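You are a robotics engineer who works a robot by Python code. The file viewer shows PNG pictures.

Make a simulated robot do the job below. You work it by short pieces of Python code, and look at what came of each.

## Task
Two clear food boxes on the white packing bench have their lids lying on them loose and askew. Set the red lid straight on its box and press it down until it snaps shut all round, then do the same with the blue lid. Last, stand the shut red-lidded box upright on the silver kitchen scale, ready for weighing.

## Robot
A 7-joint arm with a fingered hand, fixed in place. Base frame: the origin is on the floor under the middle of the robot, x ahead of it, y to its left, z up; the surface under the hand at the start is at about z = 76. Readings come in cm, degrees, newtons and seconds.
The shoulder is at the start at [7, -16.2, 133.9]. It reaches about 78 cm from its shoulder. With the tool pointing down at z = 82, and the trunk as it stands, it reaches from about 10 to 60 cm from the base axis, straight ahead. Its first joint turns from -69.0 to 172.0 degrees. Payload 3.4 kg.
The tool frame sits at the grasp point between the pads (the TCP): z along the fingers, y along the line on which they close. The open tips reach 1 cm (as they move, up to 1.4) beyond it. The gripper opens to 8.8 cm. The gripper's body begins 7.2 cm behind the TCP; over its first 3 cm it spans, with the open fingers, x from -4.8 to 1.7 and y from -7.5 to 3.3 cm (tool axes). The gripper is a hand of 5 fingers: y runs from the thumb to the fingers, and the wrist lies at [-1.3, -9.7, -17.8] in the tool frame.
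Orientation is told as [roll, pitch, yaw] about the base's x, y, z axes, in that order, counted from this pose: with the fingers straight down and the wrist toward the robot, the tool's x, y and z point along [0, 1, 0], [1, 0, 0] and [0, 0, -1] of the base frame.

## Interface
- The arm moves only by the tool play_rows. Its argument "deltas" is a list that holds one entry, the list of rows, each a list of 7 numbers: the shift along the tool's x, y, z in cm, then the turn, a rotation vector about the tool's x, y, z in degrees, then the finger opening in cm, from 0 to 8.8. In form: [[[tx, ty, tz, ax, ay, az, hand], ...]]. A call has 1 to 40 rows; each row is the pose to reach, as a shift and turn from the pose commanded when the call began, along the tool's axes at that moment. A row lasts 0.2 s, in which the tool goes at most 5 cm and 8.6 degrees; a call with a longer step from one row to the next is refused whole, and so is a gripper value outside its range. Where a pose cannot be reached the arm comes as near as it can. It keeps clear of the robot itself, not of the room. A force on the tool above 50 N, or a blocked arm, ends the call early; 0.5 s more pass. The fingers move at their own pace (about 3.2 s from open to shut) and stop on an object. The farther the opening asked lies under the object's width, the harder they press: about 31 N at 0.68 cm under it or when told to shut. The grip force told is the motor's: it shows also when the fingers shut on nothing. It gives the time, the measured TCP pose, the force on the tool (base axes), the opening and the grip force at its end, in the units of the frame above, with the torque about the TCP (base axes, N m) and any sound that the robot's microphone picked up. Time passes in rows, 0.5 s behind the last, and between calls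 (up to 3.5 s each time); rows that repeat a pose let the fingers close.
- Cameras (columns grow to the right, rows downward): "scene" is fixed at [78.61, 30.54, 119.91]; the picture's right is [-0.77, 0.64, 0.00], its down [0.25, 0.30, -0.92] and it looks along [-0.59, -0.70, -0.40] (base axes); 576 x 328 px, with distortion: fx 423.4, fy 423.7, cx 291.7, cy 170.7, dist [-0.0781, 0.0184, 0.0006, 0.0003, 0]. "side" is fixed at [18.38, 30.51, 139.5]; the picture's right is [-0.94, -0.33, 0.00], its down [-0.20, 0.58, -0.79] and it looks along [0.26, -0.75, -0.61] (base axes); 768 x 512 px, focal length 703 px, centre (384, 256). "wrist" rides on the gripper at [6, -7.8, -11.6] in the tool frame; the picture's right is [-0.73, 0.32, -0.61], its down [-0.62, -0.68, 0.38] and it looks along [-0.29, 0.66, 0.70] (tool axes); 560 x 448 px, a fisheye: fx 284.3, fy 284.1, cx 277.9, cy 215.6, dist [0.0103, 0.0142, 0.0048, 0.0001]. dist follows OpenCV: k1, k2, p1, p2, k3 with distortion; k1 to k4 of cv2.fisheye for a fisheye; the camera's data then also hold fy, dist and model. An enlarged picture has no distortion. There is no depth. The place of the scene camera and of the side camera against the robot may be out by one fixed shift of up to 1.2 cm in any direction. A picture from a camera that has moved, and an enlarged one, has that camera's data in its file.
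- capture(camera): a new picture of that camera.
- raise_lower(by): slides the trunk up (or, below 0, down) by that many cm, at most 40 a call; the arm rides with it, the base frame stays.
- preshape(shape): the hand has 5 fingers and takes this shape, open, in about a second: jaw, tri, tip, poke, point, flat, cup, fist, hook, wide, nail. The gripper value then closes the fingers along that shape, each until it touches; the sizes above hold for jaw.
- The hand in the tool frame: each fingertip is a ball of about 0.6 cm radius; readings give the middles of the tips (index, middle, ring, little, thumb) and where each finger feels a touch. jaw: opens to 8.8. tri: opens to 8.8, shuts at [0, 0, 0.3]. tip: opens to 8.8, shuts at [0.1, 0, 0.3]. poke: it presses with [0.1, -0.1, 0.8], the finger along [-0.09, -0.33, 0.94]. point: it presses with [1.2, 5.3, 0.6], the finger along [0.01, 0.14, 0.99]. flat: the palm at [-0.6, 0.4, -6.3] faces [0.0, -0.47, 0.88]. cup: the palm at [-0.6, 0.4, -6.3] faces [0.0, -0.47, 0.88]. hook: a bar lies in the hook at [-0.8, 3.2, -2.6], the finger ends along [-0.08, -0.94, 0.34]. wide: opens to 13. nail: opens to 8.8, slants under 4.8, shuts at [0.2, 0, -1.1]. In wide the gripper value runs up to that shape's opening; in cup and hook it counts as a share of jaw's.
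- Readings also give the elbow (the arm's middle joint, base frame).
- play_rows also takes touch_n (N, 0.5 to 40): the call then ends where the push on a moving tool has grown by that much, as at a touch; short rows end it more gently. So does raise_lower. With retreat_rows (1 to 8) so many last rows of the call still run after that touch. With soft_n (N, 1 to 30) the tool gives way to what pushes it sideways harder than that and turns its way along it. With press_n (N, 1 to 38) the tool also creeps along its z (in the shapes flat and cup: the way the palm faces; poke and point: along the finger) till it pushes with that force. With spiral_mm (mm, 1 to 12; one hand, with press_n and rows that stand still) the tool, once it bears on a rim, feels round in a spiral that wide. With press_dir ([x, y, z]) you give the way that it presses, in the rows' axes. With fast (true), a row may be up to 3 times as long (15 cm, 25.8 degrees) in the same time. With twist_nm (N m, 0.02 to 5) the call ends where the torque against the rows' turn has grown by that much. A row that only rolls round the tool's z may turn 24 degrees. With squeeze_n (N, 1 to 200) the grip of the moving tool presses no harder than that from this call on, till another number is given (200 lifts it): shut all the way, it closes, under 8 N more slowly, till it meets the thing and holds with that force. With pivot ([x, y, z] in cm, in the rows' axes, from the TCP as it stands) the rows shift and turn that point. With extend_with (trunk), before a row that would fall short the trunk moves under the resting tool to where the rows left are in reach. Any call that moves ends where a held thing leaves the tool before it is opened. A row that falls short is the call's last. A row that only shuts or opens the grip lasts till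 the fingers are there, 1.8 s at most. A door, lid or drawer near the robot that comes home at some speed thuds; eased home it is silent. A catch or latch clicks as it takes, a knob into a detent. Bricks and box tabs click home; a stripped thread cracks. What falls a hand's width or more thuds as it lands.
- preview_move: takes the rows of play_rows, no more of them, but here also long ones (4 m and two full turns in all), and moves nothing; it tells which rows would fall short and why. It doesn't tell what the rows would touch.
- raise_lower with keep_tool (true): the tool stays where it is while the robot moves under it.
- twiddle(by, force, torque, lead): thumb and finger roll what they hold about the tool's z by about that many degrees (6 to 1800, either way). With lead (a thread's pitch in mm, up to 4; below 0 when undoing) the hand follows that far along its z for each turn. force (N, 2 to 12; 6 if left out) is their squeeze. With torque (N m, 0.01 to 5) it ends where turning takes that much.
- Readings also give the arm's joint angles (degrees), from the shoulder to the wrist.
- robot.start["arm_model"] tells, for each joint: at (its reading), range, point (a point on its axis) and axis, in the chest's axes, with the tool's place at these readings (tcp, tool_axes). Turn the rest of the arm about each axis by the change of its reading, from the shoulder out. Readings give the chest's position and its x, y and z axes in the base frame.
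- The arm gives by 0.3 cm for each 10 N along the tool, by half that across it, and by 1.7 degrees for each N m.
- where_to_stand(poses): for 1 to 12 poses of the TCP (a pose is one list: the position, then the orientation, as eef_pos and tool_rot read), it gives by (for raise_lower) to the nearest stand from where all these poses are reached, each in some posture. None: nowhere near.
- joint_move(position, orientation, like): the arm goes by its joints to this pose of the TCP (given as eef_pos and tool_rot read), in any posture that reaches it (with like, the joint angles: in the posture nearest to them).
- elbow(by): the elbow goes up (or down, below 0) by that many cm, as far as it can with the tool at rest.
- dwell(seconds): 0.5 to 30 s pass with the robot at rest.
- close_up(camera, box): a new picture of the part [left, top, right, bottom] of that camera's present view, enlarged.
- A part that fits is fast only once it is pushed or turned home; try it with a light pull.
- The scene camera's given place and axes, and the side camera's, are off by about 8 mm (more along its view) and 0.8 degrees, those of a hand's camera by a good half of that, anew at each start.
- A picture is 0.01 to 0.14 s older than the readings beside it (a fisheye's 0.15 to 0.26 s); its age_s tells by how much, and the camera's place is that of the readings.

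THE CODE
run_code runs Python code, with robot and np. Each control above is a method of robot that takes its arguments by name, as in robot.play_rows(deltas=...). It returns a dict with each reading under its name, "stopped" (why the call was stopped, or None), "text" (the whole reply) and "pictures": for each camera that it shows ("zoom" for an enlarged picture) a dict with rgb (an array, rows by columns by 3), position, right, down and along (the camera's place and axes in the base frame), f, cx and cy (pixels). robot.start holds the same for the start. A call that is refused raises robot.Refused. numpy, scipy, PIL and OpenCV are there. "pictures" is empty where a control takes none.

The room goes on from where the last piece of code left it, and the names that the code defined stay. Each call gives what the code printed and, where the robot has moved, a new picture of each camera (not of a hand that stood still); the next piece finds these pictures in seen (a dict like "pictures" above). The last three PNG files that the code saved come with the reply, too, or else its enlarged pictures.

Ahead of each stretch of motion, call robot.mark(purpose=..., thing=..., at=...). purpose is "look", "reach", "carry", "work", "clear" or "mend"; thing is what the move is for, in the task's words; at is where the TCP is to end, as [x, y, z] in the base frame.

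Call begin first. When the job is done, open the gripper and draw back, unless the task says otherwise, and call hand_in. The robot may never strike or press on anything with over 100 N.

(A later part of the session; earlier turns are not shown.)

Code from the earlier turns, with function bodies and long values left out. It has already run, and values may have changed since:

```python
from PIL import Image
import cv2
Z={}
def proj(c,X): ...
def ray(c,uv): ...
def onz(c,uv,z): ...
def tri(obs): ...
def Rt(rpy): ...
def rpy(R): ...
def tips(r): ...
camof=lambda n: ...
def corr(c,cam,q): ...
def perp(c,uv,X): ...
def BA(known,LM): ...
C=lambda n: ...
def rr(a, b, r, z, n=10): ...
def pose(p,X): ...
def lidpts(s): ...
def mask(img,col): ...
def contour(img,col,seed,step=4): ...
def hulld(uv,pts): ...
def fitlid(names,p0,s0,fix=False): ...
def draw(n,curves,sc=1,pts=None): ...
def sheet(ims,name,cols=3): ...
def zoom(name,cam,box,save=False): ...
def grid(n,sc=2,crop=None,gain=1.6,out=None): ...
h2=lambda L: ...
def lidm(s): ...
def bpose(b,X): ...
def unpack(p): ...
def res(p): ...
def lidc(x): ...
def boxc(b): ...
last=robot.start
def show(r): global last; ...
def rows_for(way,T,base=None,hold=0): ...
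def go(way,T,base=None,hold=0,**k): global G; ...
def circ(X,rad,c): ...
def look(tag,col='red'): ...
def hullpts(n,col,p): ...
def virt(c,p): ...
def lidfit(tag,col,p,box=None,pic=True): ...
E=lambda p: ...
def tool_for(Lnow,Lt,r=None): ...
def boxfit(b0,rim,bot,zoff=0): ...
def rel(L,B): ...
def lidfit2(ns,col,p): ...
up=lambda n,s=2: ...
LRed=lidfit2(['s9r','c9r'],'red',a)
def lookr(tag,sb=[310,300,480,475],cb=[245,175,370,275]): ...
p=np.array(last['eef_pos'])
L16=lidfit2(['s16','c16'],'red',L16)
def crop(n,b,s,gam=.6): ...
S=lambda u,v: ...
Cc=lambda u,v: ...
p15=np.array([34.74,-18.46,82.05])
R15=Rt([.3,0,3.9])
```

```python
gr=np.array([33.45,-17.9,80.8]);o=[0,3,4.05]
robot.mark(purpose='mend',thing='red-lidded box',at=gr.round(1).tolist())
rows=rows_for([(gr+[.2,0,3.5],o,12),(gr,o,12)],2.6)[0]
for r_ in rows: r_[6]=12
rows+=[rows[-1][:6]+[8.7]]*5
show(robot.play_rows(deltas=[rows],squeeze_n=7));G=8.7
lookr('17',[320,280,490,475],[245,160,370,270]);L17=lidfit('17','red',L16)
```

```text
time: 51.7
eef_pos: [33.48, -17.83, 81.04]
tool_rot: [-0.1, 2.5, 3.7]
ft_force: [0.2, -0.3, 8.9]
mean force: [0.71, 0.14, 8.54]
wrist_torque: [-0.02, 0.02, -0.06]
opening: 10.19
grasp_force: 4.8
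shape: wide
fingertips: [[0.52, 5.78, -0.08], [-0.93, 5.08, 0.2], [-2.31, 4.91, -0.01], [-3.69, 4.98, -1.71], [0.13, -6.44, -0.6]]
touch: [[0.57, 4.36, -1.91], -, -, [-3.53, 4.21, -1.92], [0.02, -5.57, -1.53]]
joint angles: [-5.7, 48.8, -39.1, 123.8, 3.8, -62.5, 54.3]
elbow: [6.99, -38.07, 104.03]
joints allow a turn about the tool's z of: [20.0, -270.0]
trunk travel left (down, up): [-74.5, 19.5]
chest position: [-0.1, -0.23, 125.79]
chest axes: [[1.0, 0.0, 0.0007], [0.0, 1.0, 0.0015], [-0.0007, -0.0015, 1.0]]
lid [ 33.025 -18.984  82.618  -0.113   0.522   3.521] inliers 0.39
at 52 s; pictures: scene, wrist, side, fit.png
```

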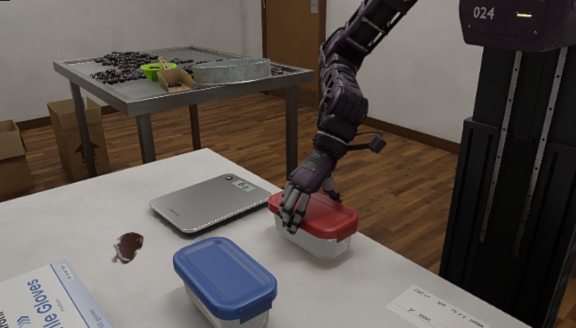

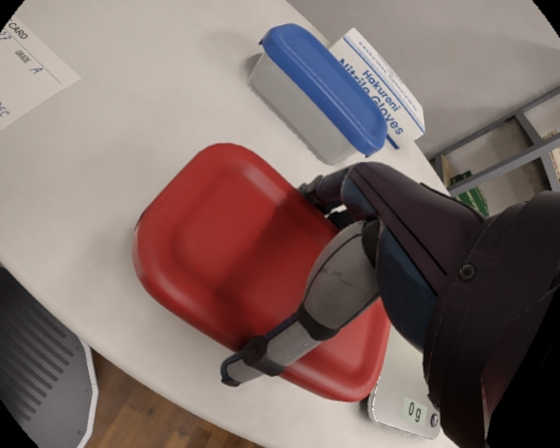

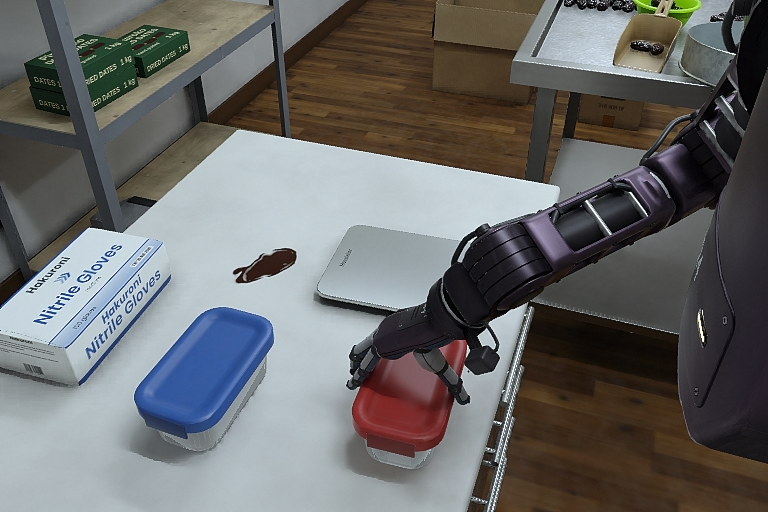

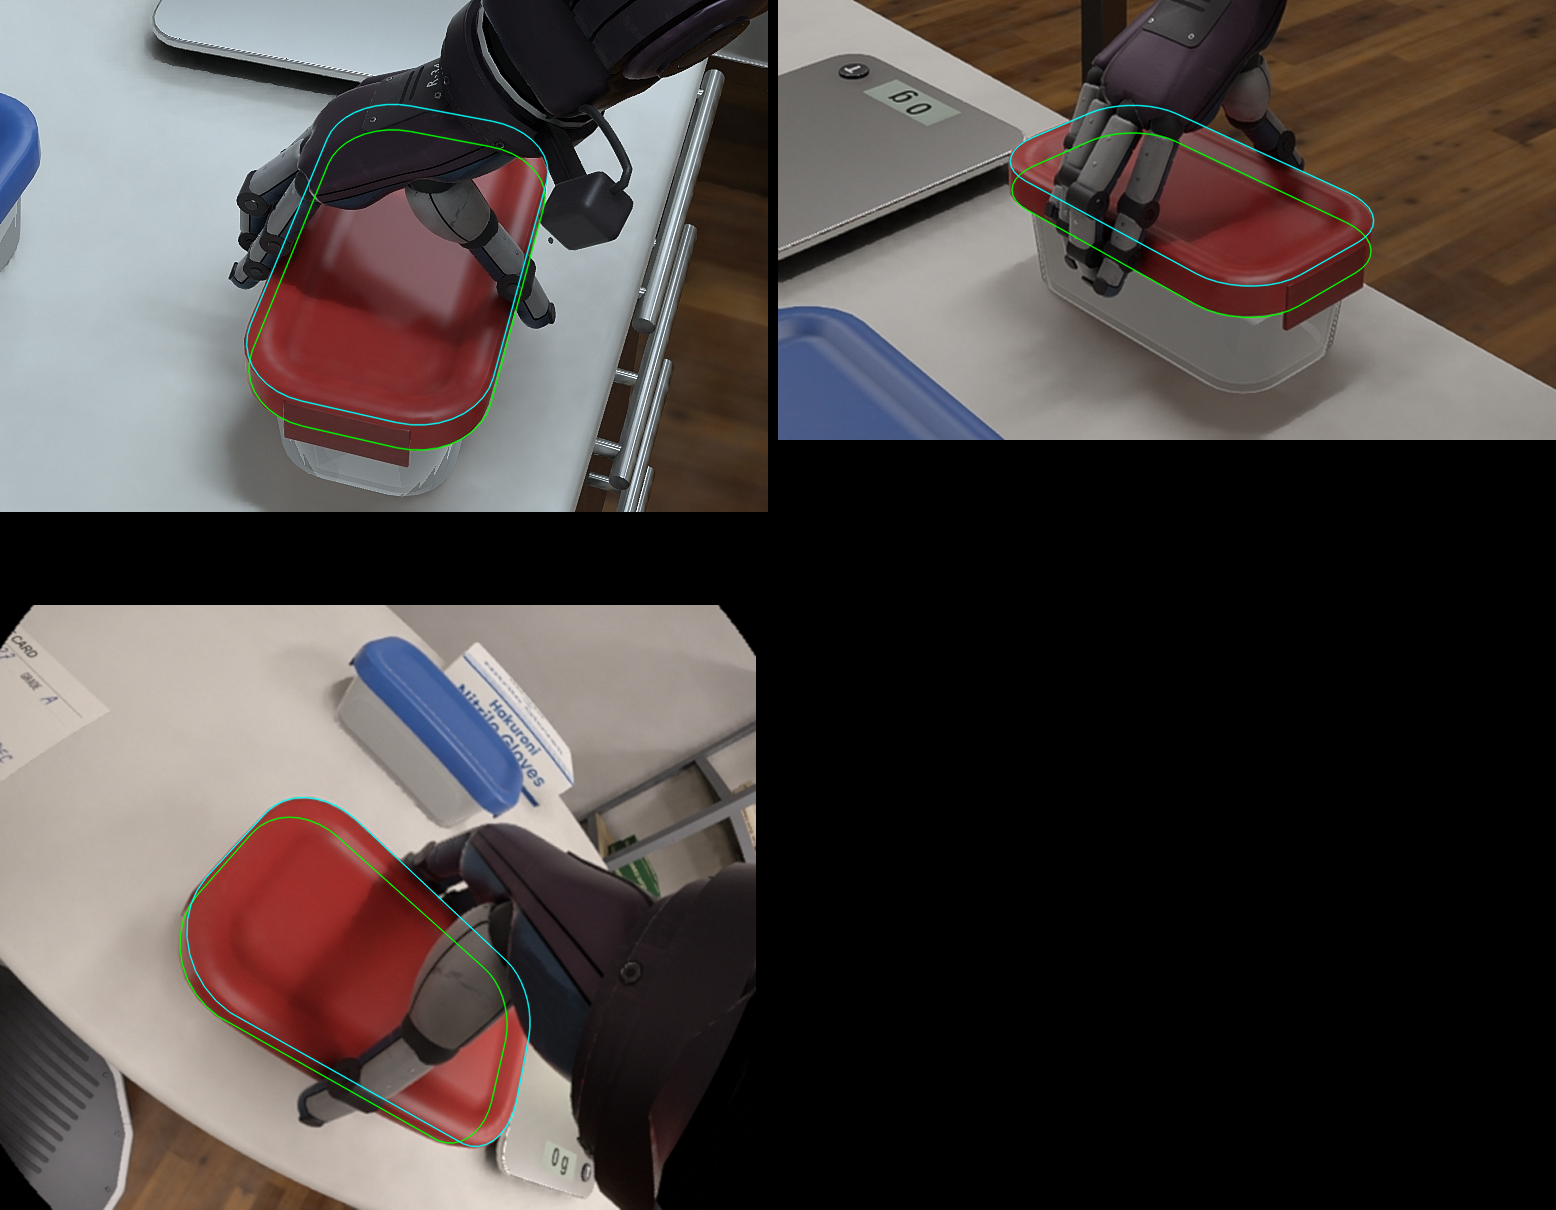

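```python
robot.mark(purpose='mend',thing='red-lidded box',at=[33.2,-17.9,81.15])
rows=[[0,-.1*k,-.1*k,0,0,0,5] for k in (1,2,3)]+[[0,-.3,-.3,0,0,0,5]]*5
show(robot.play_rows(deltas=[rows],squeeze_n=7.5));G=5
lookr('18',[320,280,490,475],[245,160,370,270]);L18=lidfit('18','red',L17)
zoom('c18b','scene',[262,180,358,240]);Image.fromarray(crop('c18b',[0,0,576,326],2)).save('b.png')
```

```text
time: 53.8
eef_pos: [33.31, -17.88, 81.17]
tool_rot: [-0.1, 2.8, 3.7]
ft_force: [0.9, 0.6, 3.9]
mean force: [0.82, 0.35, 3.81]
wrist_torque: [-0.01, 0.0, 0.0]
opening: 10.28
grasp_force: 5.1
shape: wide
fingertips: [[0.49, 5.57, -0.13], [-0.93, 5.08, 0.2], [-2.31, 4.91, -0.01], [-3.63, 4.99, -1.83], [-0.04, -6.42, -0.75]]
touch: [[0.59, 4.11, -1.78], -, -, -, [-0.2, -5.62, -1.29]]
joint angles: [-6.0, 49.1, -39.0, 124.5, 4.0, -63.0, 54.4]
elbow: [7.17, -38.53, 104.08]
joints allow a turn about the tool's z of: [20.0, -280.0]
trunk travel left (down, up): [-74.5, 19.5]
chest position: [-0.06, -0.23, 125.79]
chest axes: [[1.0, 0.0, 0.0004], [0.0, 1.0, 0.0015], [-0.0004, -0.0015, 1.0]]
lid [ 32.713 -19.001  82.654  -0.131   0.655   4.426] inliers 0.4
at 54 s; pictures: scene, wrist, side, fit.png, b.png
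```

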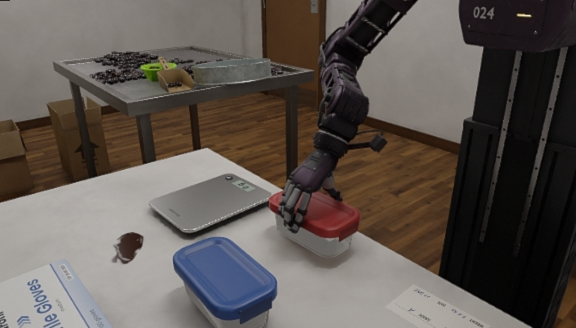

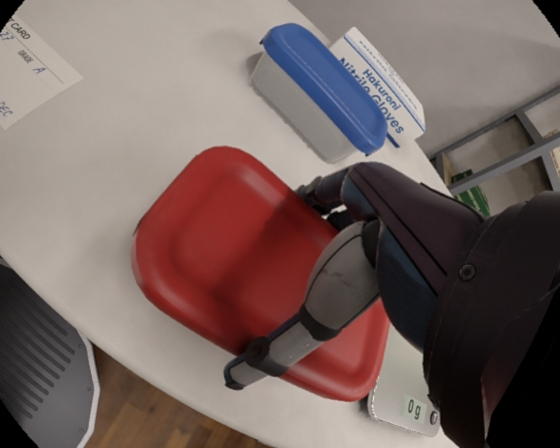

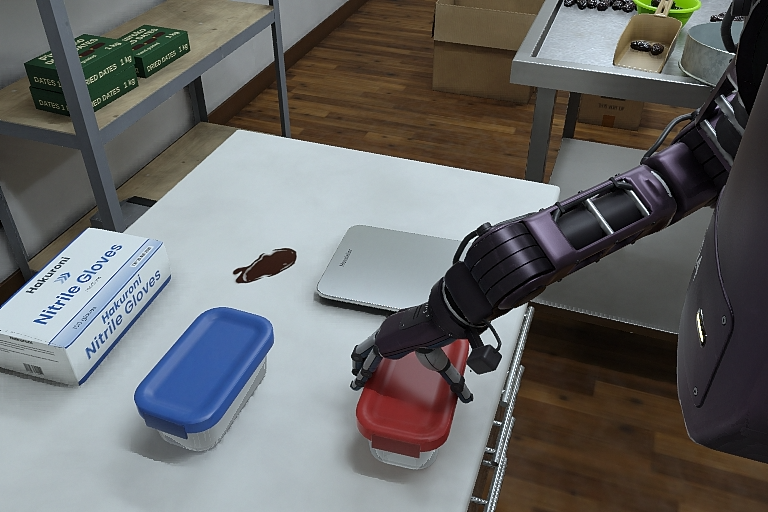

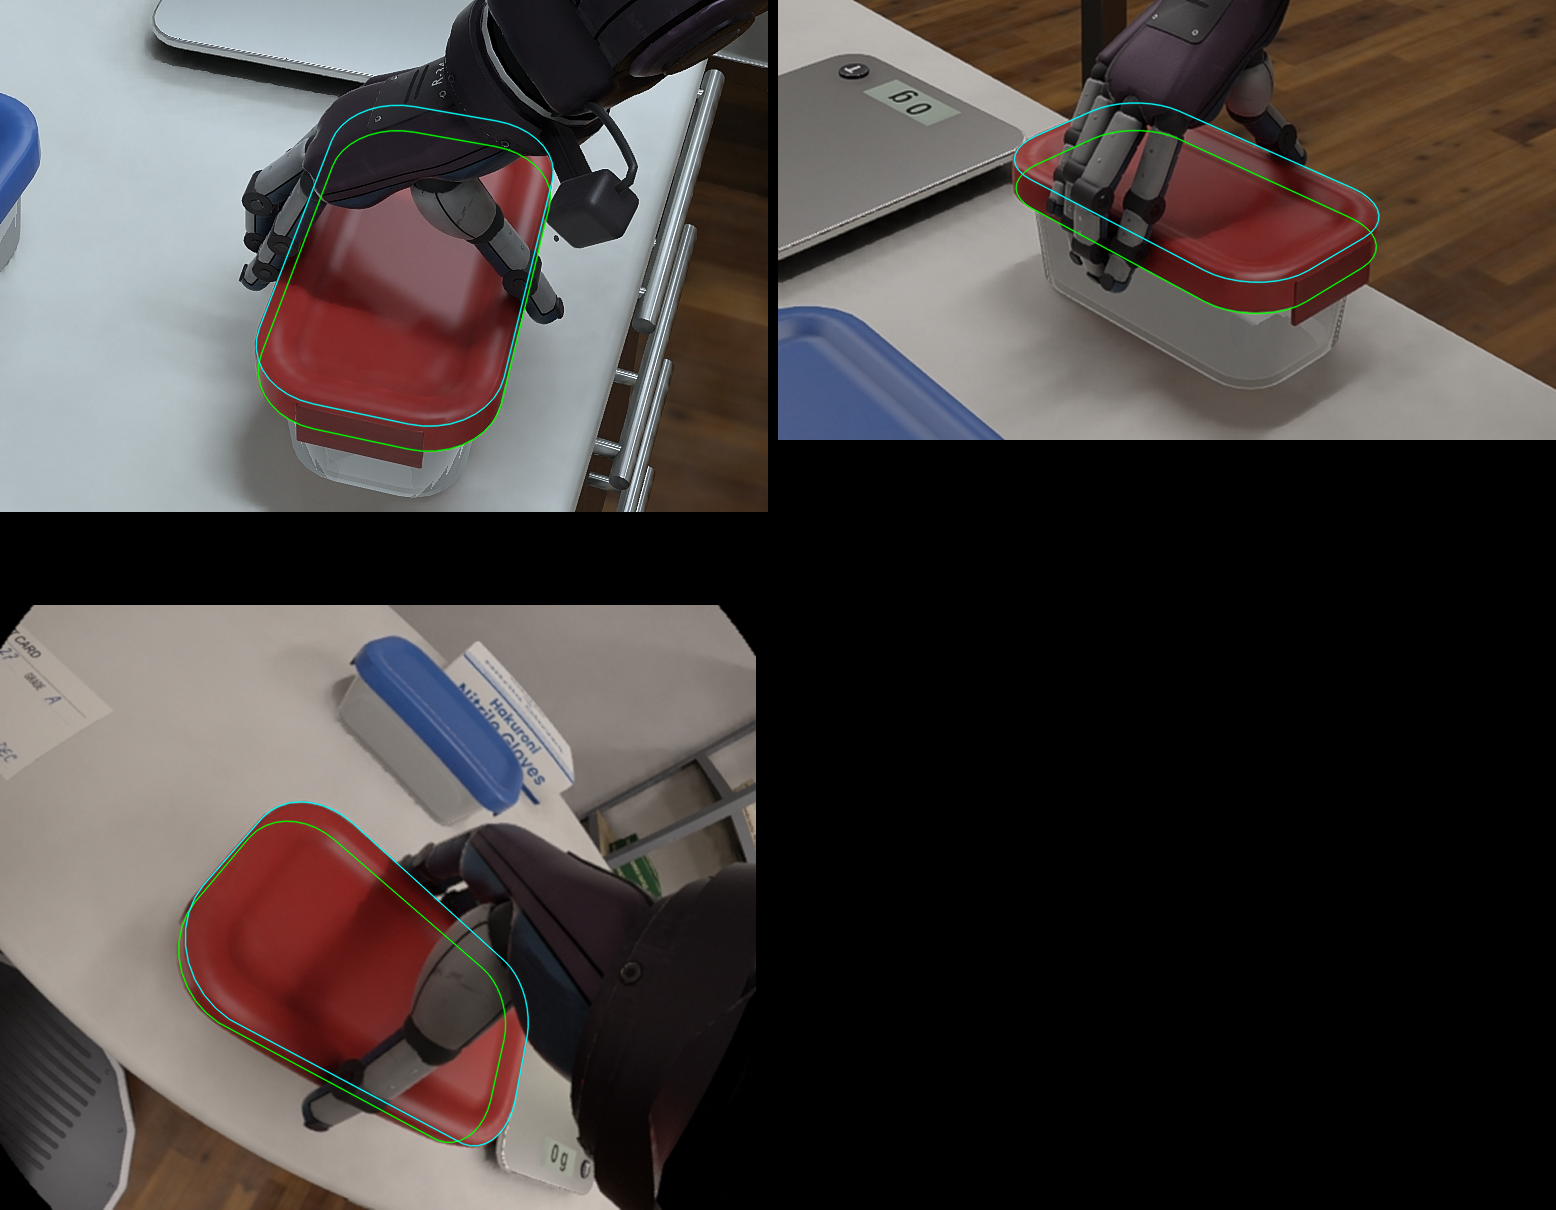

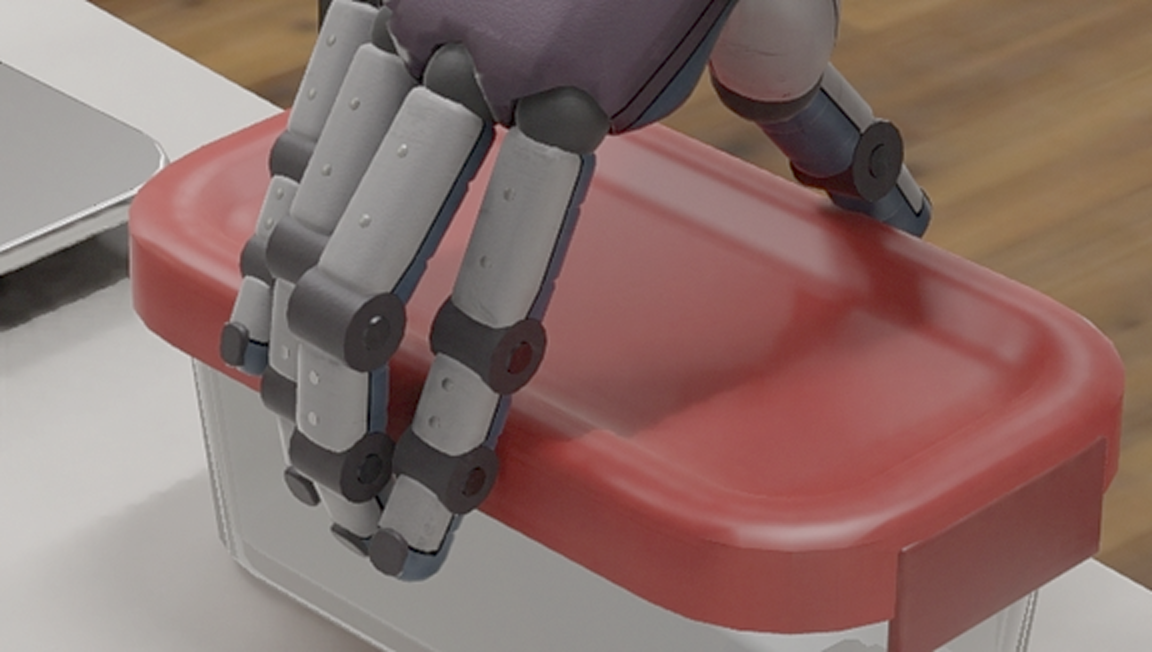

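```python
gr=np.array([32.5,-18.6,81.97]);o=[0,0.5,4.4]
robot.mark(purpose='mend',thing='red-lidded box',at=gr.round(1).tolist())
G=12.2
rows=[[0,0,0,0,0,0,12.2]]+rows_for([(gr,o,11.2)],1.0,base=(np.array(last['eef_pos'])-[0.05,0,.1],last['tool_rot']))[0]
show(robot.play_rows(deltas=[rows],squeeze_n=6));G=11.2
lookr('19',[320,280,490,475],[245,160,370,270]);L19=lidfit('19','red',L18)
print('lid in tool',Rt(last['tool_rot']).T@(L19[:3]-last['eef_pos']))
```

```text
time: 56.8
eef_pos: [32.48, -18.6, 81.96]
tool_rot: [0.0, 0.7, 4.4]
ft_force: [1.3, -0.2, 0.0]
wrist_torque: [-0.03, 0.03, 0.01]
opening: 11.22
grasp_force: 0.1
shape: wide
fingertips: [[0.44, 6.17, -0.65], [-0.93, 6.15, -0.39], [-2.23, 6.18, -0.65], [-3.62, 5.96, -2.37], [0.05, -6.2, -0.52]]
joint angles: [-9.7, 52.0, -37.4, 127.0, 1.5, -60.1, 56.4]
elbow: [5.73, -39.4, 105.32]
joints allow a turn about the tool's z of: [50.0, -280.0]
trunk travel left (down, up): [-74.5, 19.5]
chest position: [-0.03, -0.33, 125.92]
chest axes: [[1.0, 0.0, 0.0002], [0.0, 1.0, 0.0018], [-0.0002, -0.0018, 1.0]]
lid [ 33.191 -19.131  82.693  -0.119   0.64    4.704] inliers 0.48
lid in tool [-0.584  0.66  -0.741]
at 57 s; pictures: scene, wrist, side, fit.png
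```

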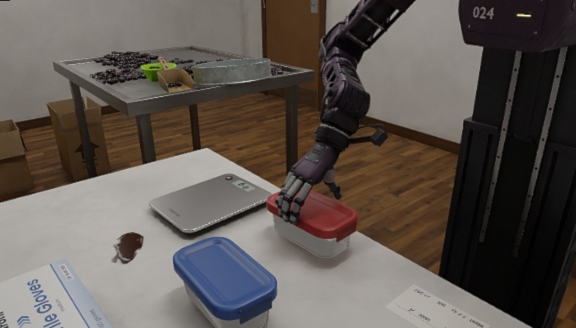

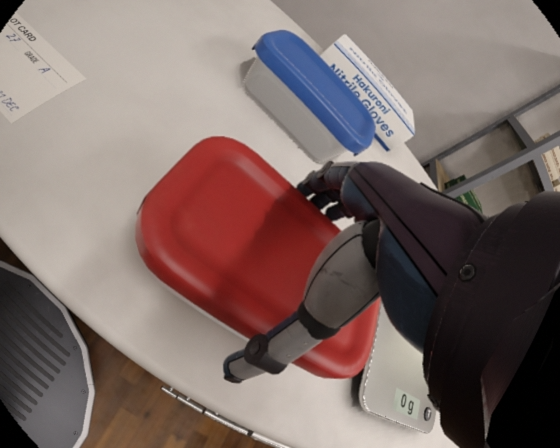

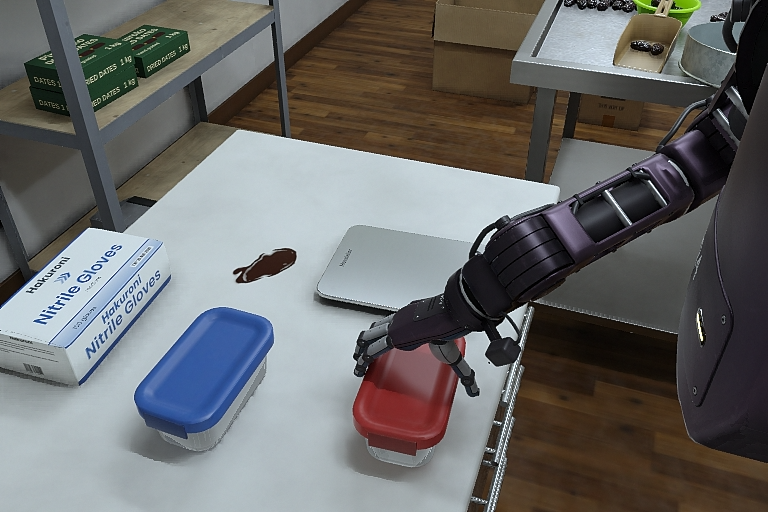

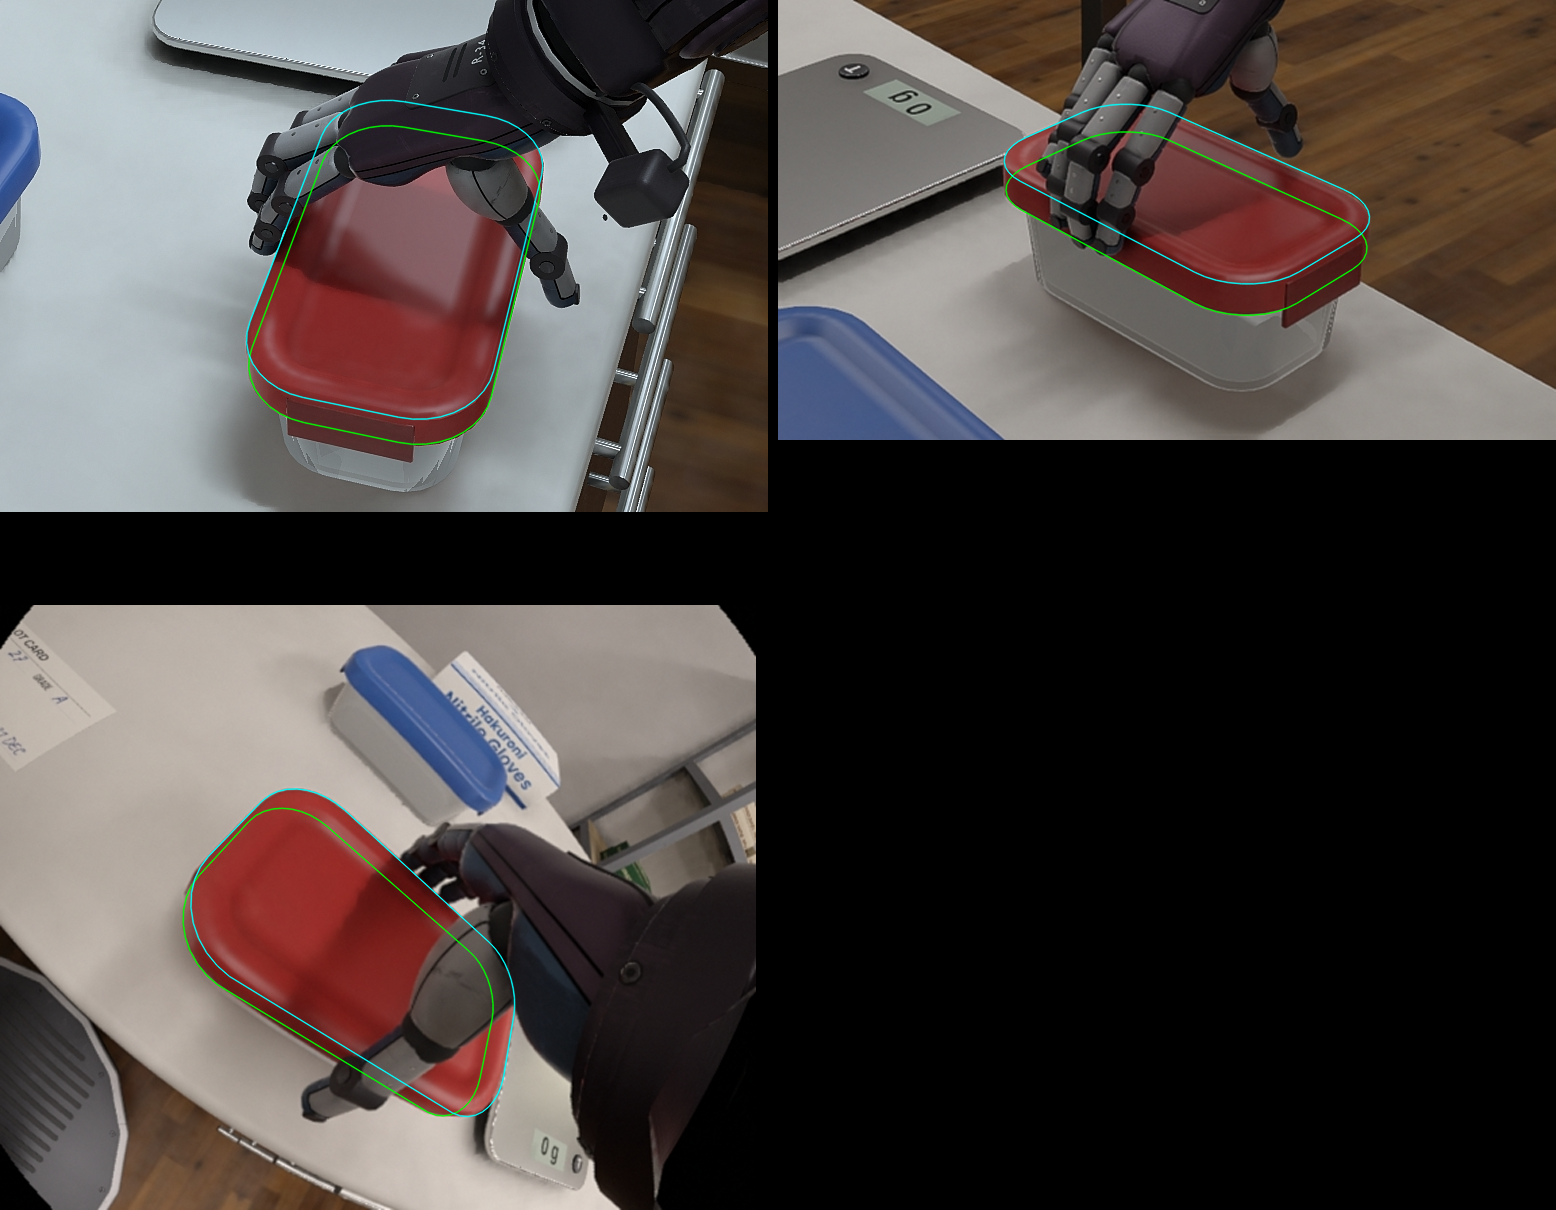

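```python
gr=np.array([32.6,-18.68,81.86]);o=[0,2.6,4.6]
robot.mark(purpose='reach',thing='red-lidded box',at=gr.round(1).tolist())
rows=rows_for([(gr,o,11.2)],.4)[0]
rows+=[rows[-1][:6]+[8.5]]*3
show(robot.play_rows(deltas=[rows],squeeze_n=6));G=8.5
lookr('20',[320,280,490,475],[245,160,370,270]);L20=lidfit('20','red',L19)
print('lid in tool',Rt(last['tool_rot']).T@(L20[:3]-last['eef_pos']))
zoom('c20b','scene',[262,180,358,240]);Image.fromarray(crop('c20b',[0,0,576,326],2)).save('b.png')
```

```text
time: 58.9
eef_pos: [32.42, -18.58, 82.04]
tool_rot: [0.2, 2.4, 5.1]
ft_force: [-0.4, -1.0, 3.8]
mean force: [-0.68, -0.14, 3.8]
wrist_torque: [0.06, -0.14, 0.02]
opening: 9.54
grasp_force: 6.4
shape: wide
fingertips: [[0.51, 5.41, 0.03], [-0.84, 5.09, 0.19], [-2.3, 5.01, -0.01], [-3.59, 4.58, -1.49], [0.07, -5.76, -0.24]]
touch: [[0.61, 4.53, -0.89], [-0.86, 4.58, 0.26], [-2.32, 4.49, -0.12], -, [0.05, -5.17, -0.72]]
joint angles: [-8.0, 52.3, -37.8, 126.8, 4.7, -61.1, 55.0]
elbow: [6.23, -39.58, 105.41]
joints allow a turn about the tool's z of: [20.0, -280.0]
trunk travel left (down, up): [-74.5, 19.5]
chest position: [-0.08, -0.32, 125.92]
chest axes: [[1.0, 0.0, 0.0007], [0.0, 1.0, 0.0017], [-0.0007, -0.0017, 1.0]]
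lid [ 32.182 -19.327  82.295  -0.241  -4.978   5.218] inliers 0.28
lid in tool [-0.722 -0.314 -0.244]
at 59 s; pictures: scene, wrist, side, fit.png, b.png
```

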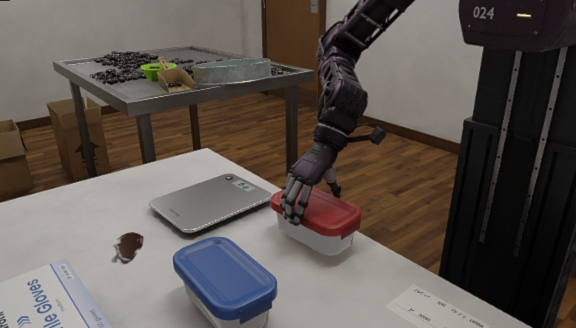

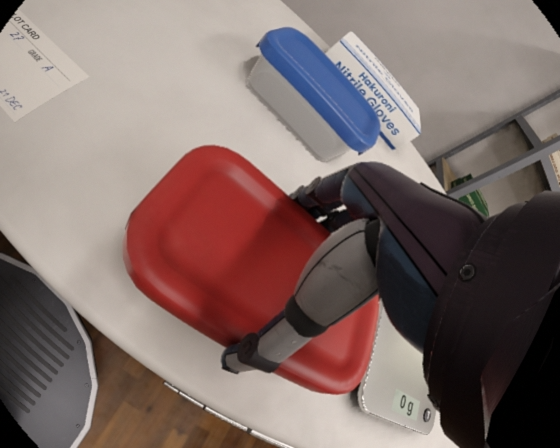

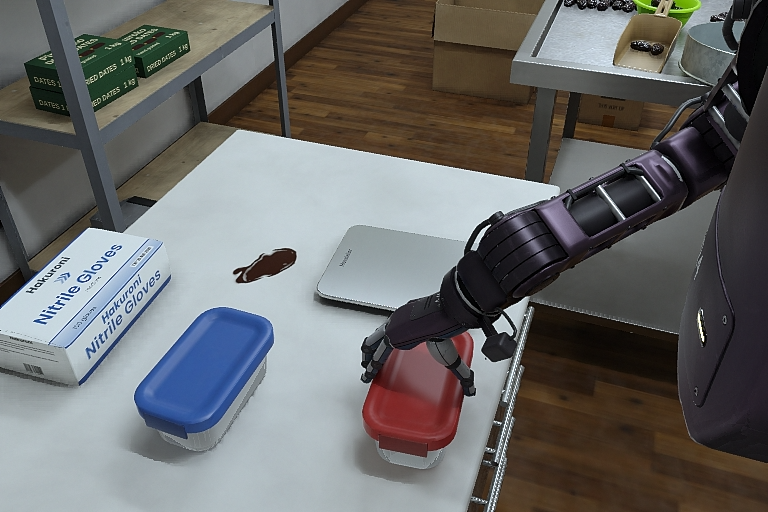

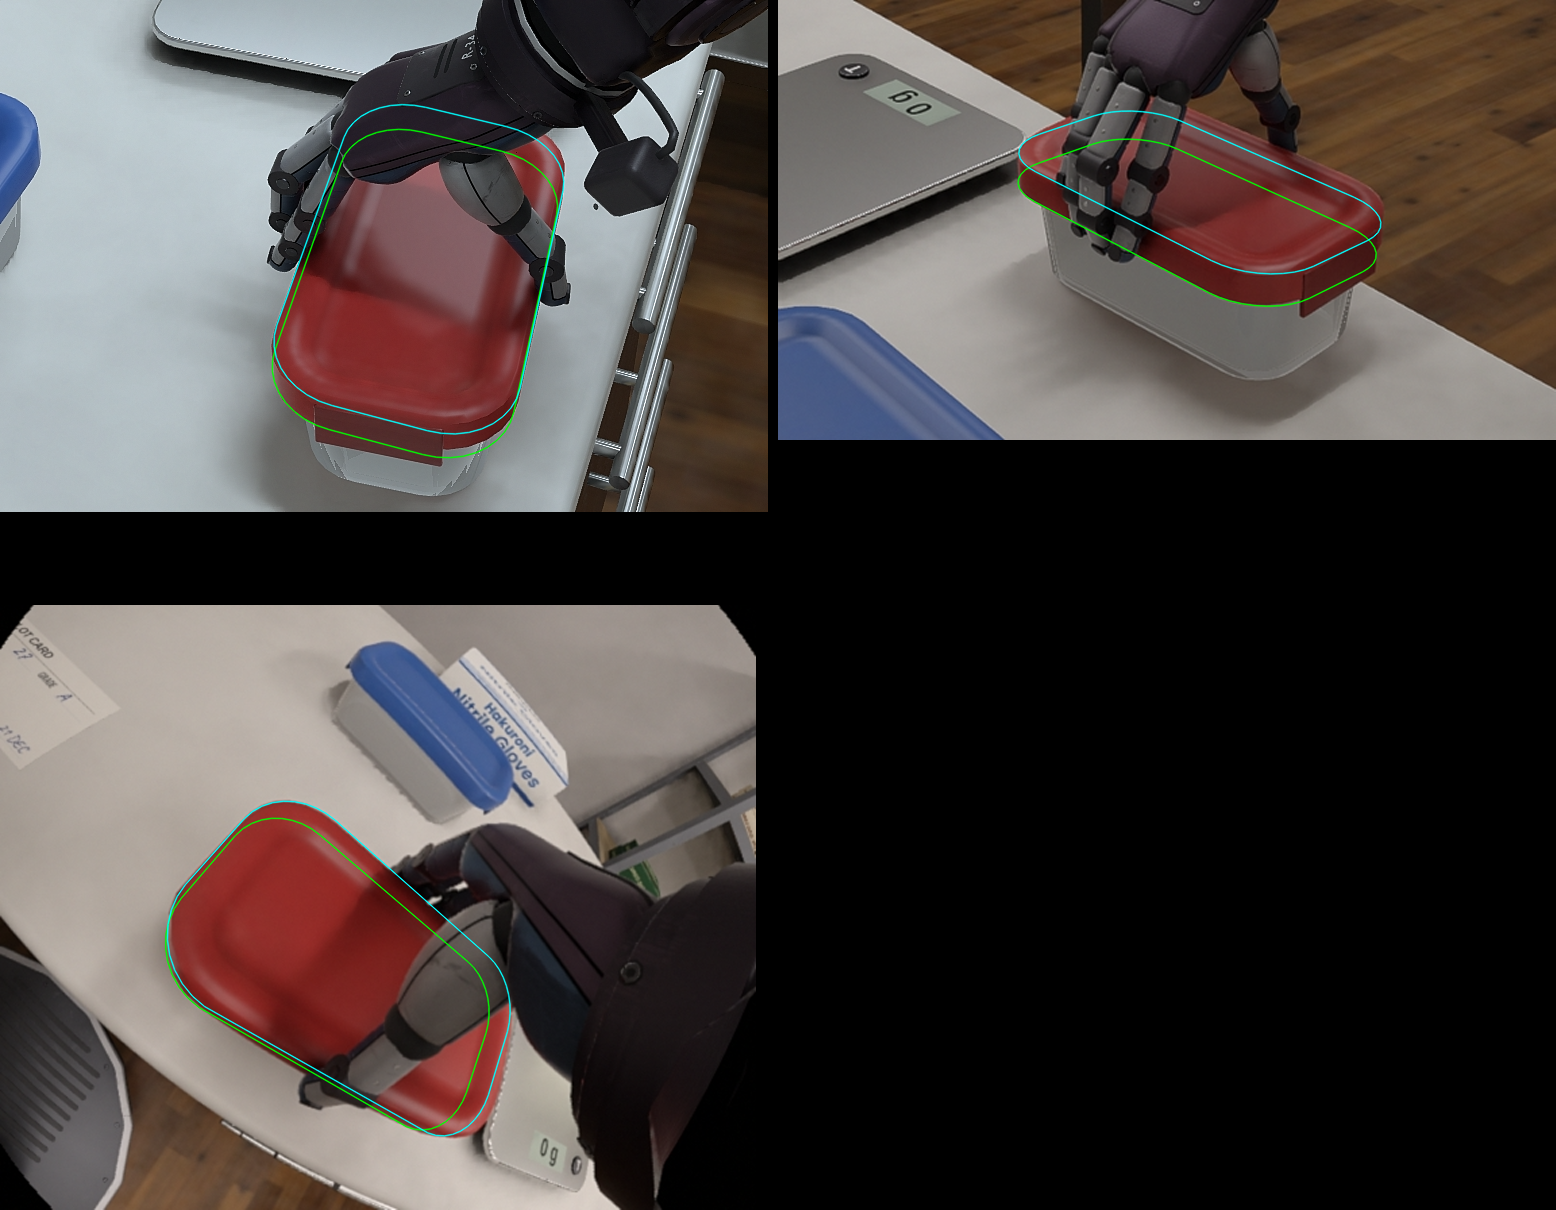

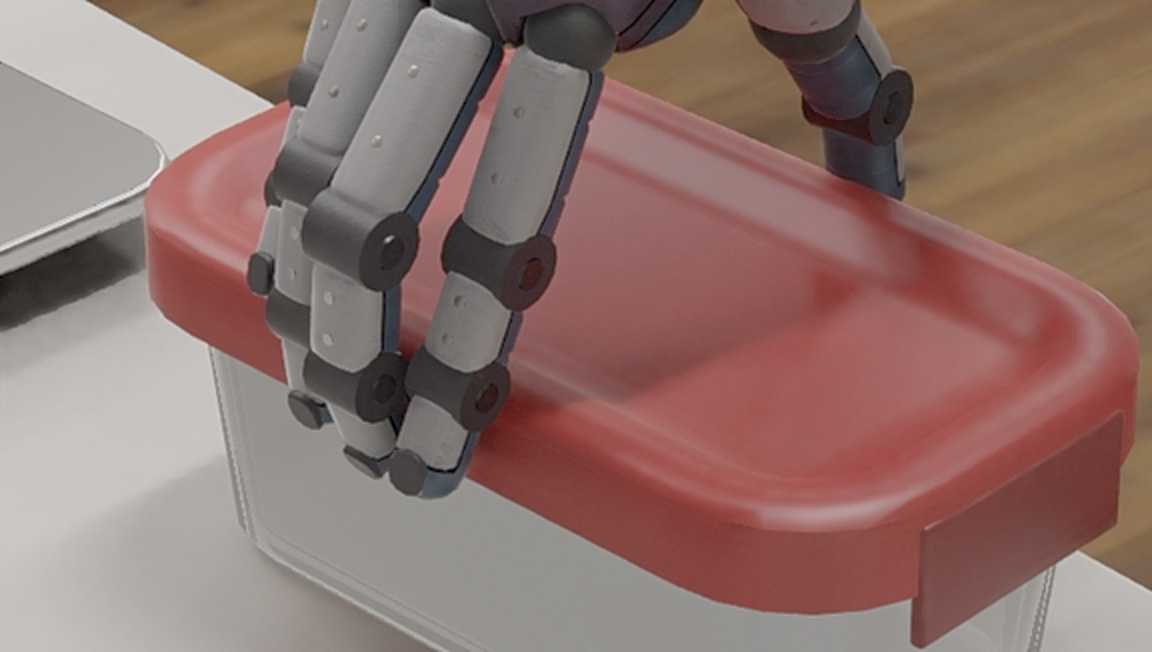

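```python
L20=lidfit2(['s20','c20'],'red',[32.15,-19.1,82.68,0,.6,5.2]);L20=lidfit('20','red',L20,pic=False)
p=np.array(last['eef_pos']);pg=p.copy();print('lid in tool',Rt(last['tool_rot']).T@(L20[:3]-last['eef_pos']))
robot.mark(purpose='carry',thing='red-lidded box',at=[42.2,-41.4,83.6])
go([(p+[0.1,0,1.1],last['tool_rot'],8.5)],1.0)
lookr('21',[320,280,490,475],[245,160,370,270]);L21=lidfit('21','red',L20+np.r_[np.array(last['eef_pos'])-p,0,0,0],L20[[0,1,5]])
print('lid in tool',Rt(last['tool_rot']).T@(L21[:3]-last['eef_pos']))
```

```text
lid [ 32.301 -18.584  82.865  -2.456   1.324   8.019] [82.447 82.632 83.283 83.098]
lid [ 32.214 -19.241  82.739  -0.324   1.563   5.407] inliers 0.37
lid in tool [-0.638 -0.293 -0.69 ]
time: 60.3
eef_pos: [32.64, -18.71, 82.99]
tool_rot: [0.3, 2.7, 4.9]
ft_force: [1.0, 0.4, -1.7]
wrist_torque: [0.01, -0.01, -0.02]
opening: 9.54
grasp_force: 6.1
shape: wide
fingertips: [[0.46, 5.32, 0.07], [-0.84, 5.09, 0.19], [-2.3, 5.01, -0.01], [-3.59, 4.58, -1.49], [-0.06, -5.7, -0.25]]
touch: [[0.6, 4.56, -0.7], [-0.96, 4.65, 0.3], [-2.32, 4.59, -0.06], -, [0.03, -5.15, -0.61]]
joint angles: [-7.3, 53.2, -37.3, 128.5, 6.4, -62.9, 54.7]
elbow: [6.89, -39.89, 105.66]
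joints allow a turn about the tool's z of: [20.0, -280.0]
trunk travel left (down, up): [-74.5, 19.5]
chest position: [-0.02, -0.34, 125.92]
chest axes: [[1.0, 0.0, 0.0001], [0.0, 1.0, 0.0019], [-0.0001, -0.0019, 1.0]]
lid [ 32.494 -19.372  83.603  -3.147   1.93    5.617] inliers 0.41
lid in tool [-0.644 -0.231 -0.607]
at 60 s; pictures: scene, wrist, side, fit.png
```

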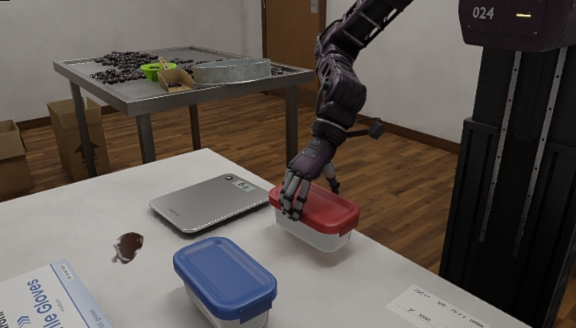

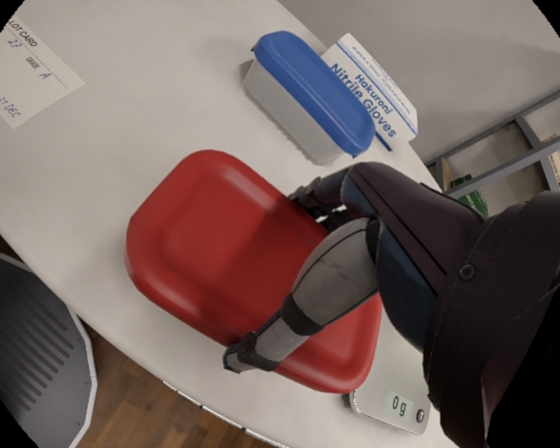

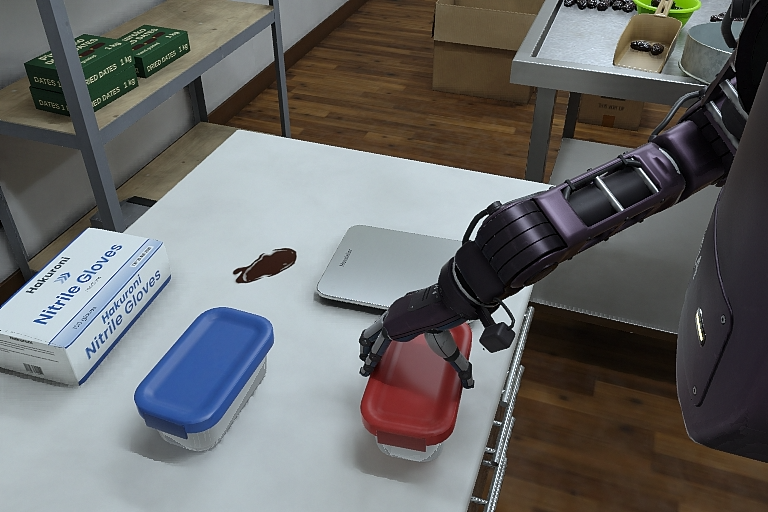

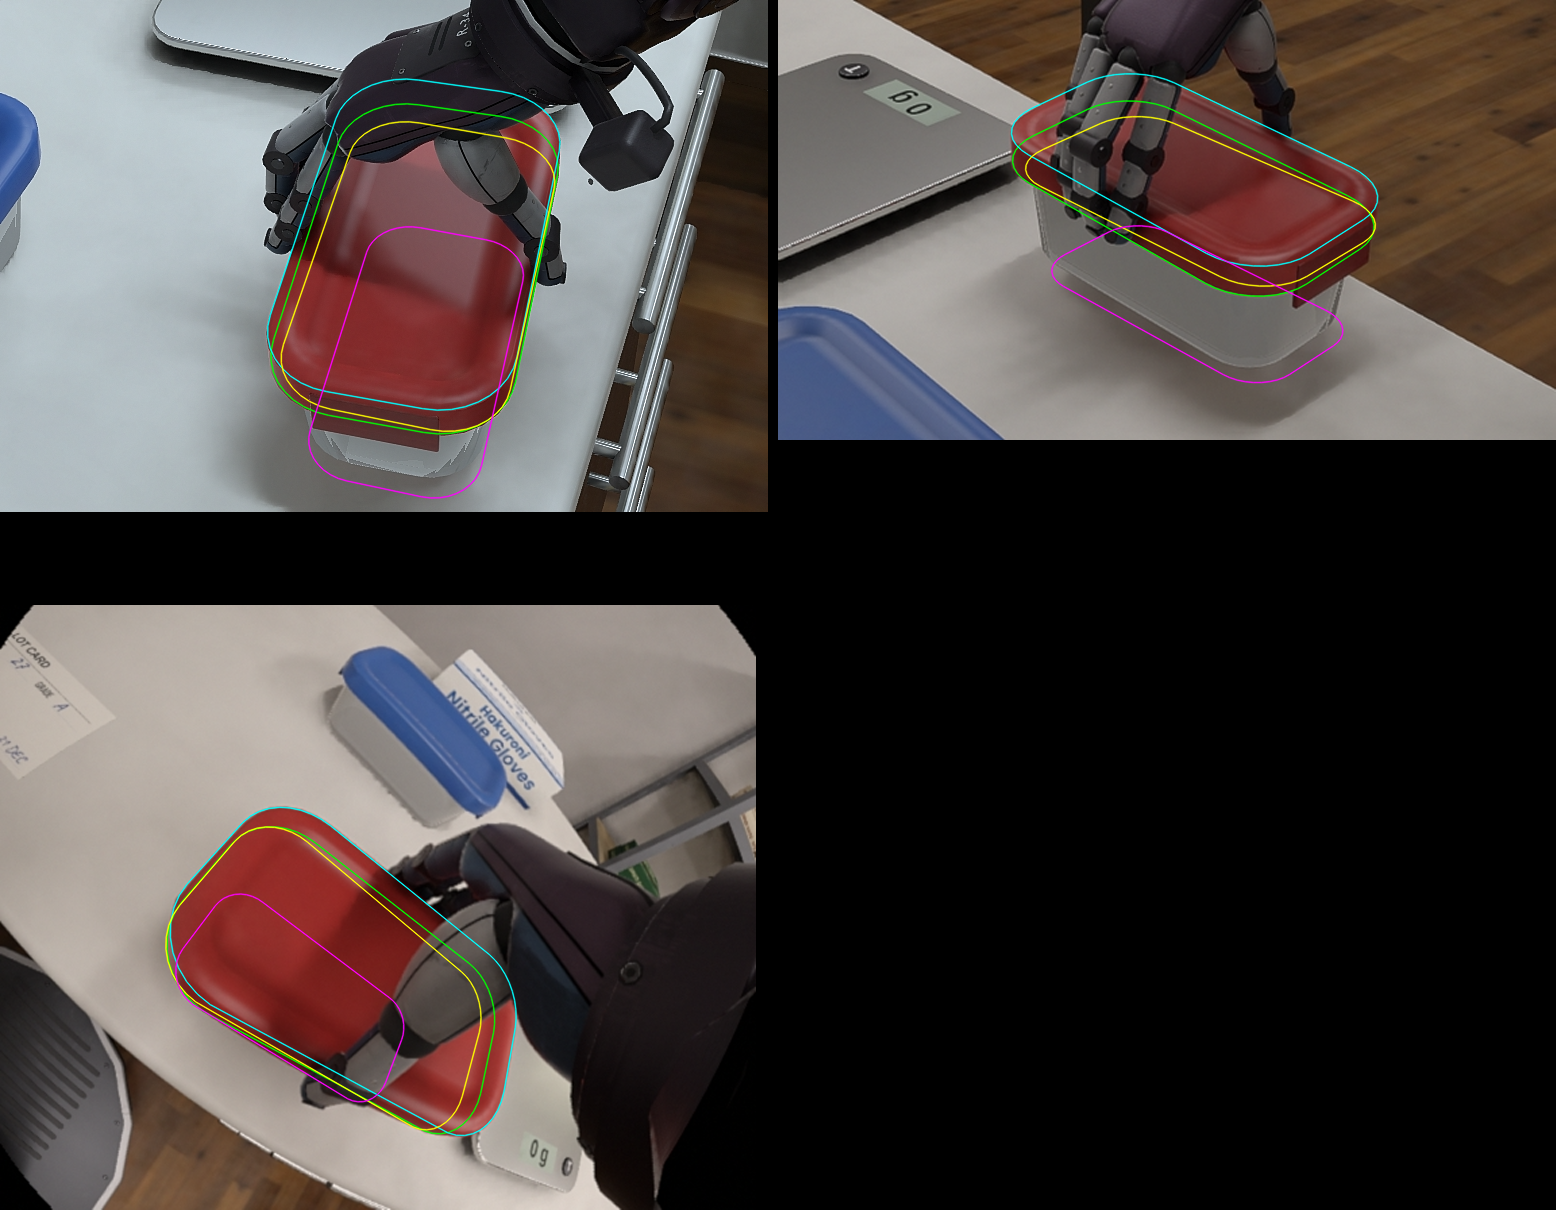

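```python
W=[tool_for(L21,t) for t in ([35.2,-22.8,85.7,-1.5,1.2,5],[40.0,-33,86.2,-.2,.7,4.4],[41.7,-41.2,85.8,-.2,.5,4],[41.8,-41.9,85.0,-.2,.5,4])]
rows=rows_for([(*w,8.5) for w in W],3.8)
pv=robot.preview_move(deltas=rows)['text'];print(pv)
robot.mark(purpose='carry',thing='red-lidded box',at=(W[-1][0]-[0,0,.75]).round(1).tolist())
if 'every row' in pv: show(robot.play_rows(deltas=rows))
SB=[310,170,510,335];CB=[140,125,280,240]
lookr('22',SB,CB);L22=lidfit('22','red',[41.8,-41.9,85.0,-.2,.5,4])
print('lid in tool',Rt(last['tool_rot']).T@(L22[:3]-last['eef_pos']))
```

```text
every row is in reach
fingertips at the last pose, as now bent (base frame): [[47.2, -40.4, 84.3], [47.1, -41.8, 84.1], [47.1, -43.2, 84.2], [46.8, -44.6, 85.7], [36.3, -41.5, 84.8]]
time: 64.5
eef_pos: [42.06, -41.24, 84.58]
tool_rot: [3.1, 0.9, 3.2]
ft_force: [-0.6, -0.7, -0.4]
wrist_torque: [0.0, -0.01, 0.01]
opening: 9.23
grasp_force: 6.2
shape: wide
fingertips: [[0.49, 5.41, 0.03], [-0.92, 5.05, 0.24], [-2.3, 5.01, -0.01], [-3.59, 4.58, -1.49], [-0.06, -5.7, -0.25]]
touch: [[0.51, 4.63, -0.74], [-0.94, 4.59, 0.34], [-2.32, 4.57, -0.09], -, [-0.01, -5.22, -0.4]]
joint angles: [7.5, 74.6, -39.2, 90.4, 65.3, -24.1, 14.7]
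elbow: [10.37, -45.25, 116.4]
joints allow a turn about the tool's z of: [0.0, 0.0]
trunk travel left (down, up): [-74.5, 19.5]
chest position: [0.02, -0.32, 125.95]
chest axes: [[1.0, 0.0, -0.0002], [0.0, 1.0, 0.0026], [0.0002, -0.0026, 1.0]]
lid [ 41.802 -41.947  84.88    0.507  -1.201   3.774] inliers 0.42
lid in tool [-0.675 -0.302 -0.332]
at 65 s; pictures: scene, wrist, side, fit.png
```

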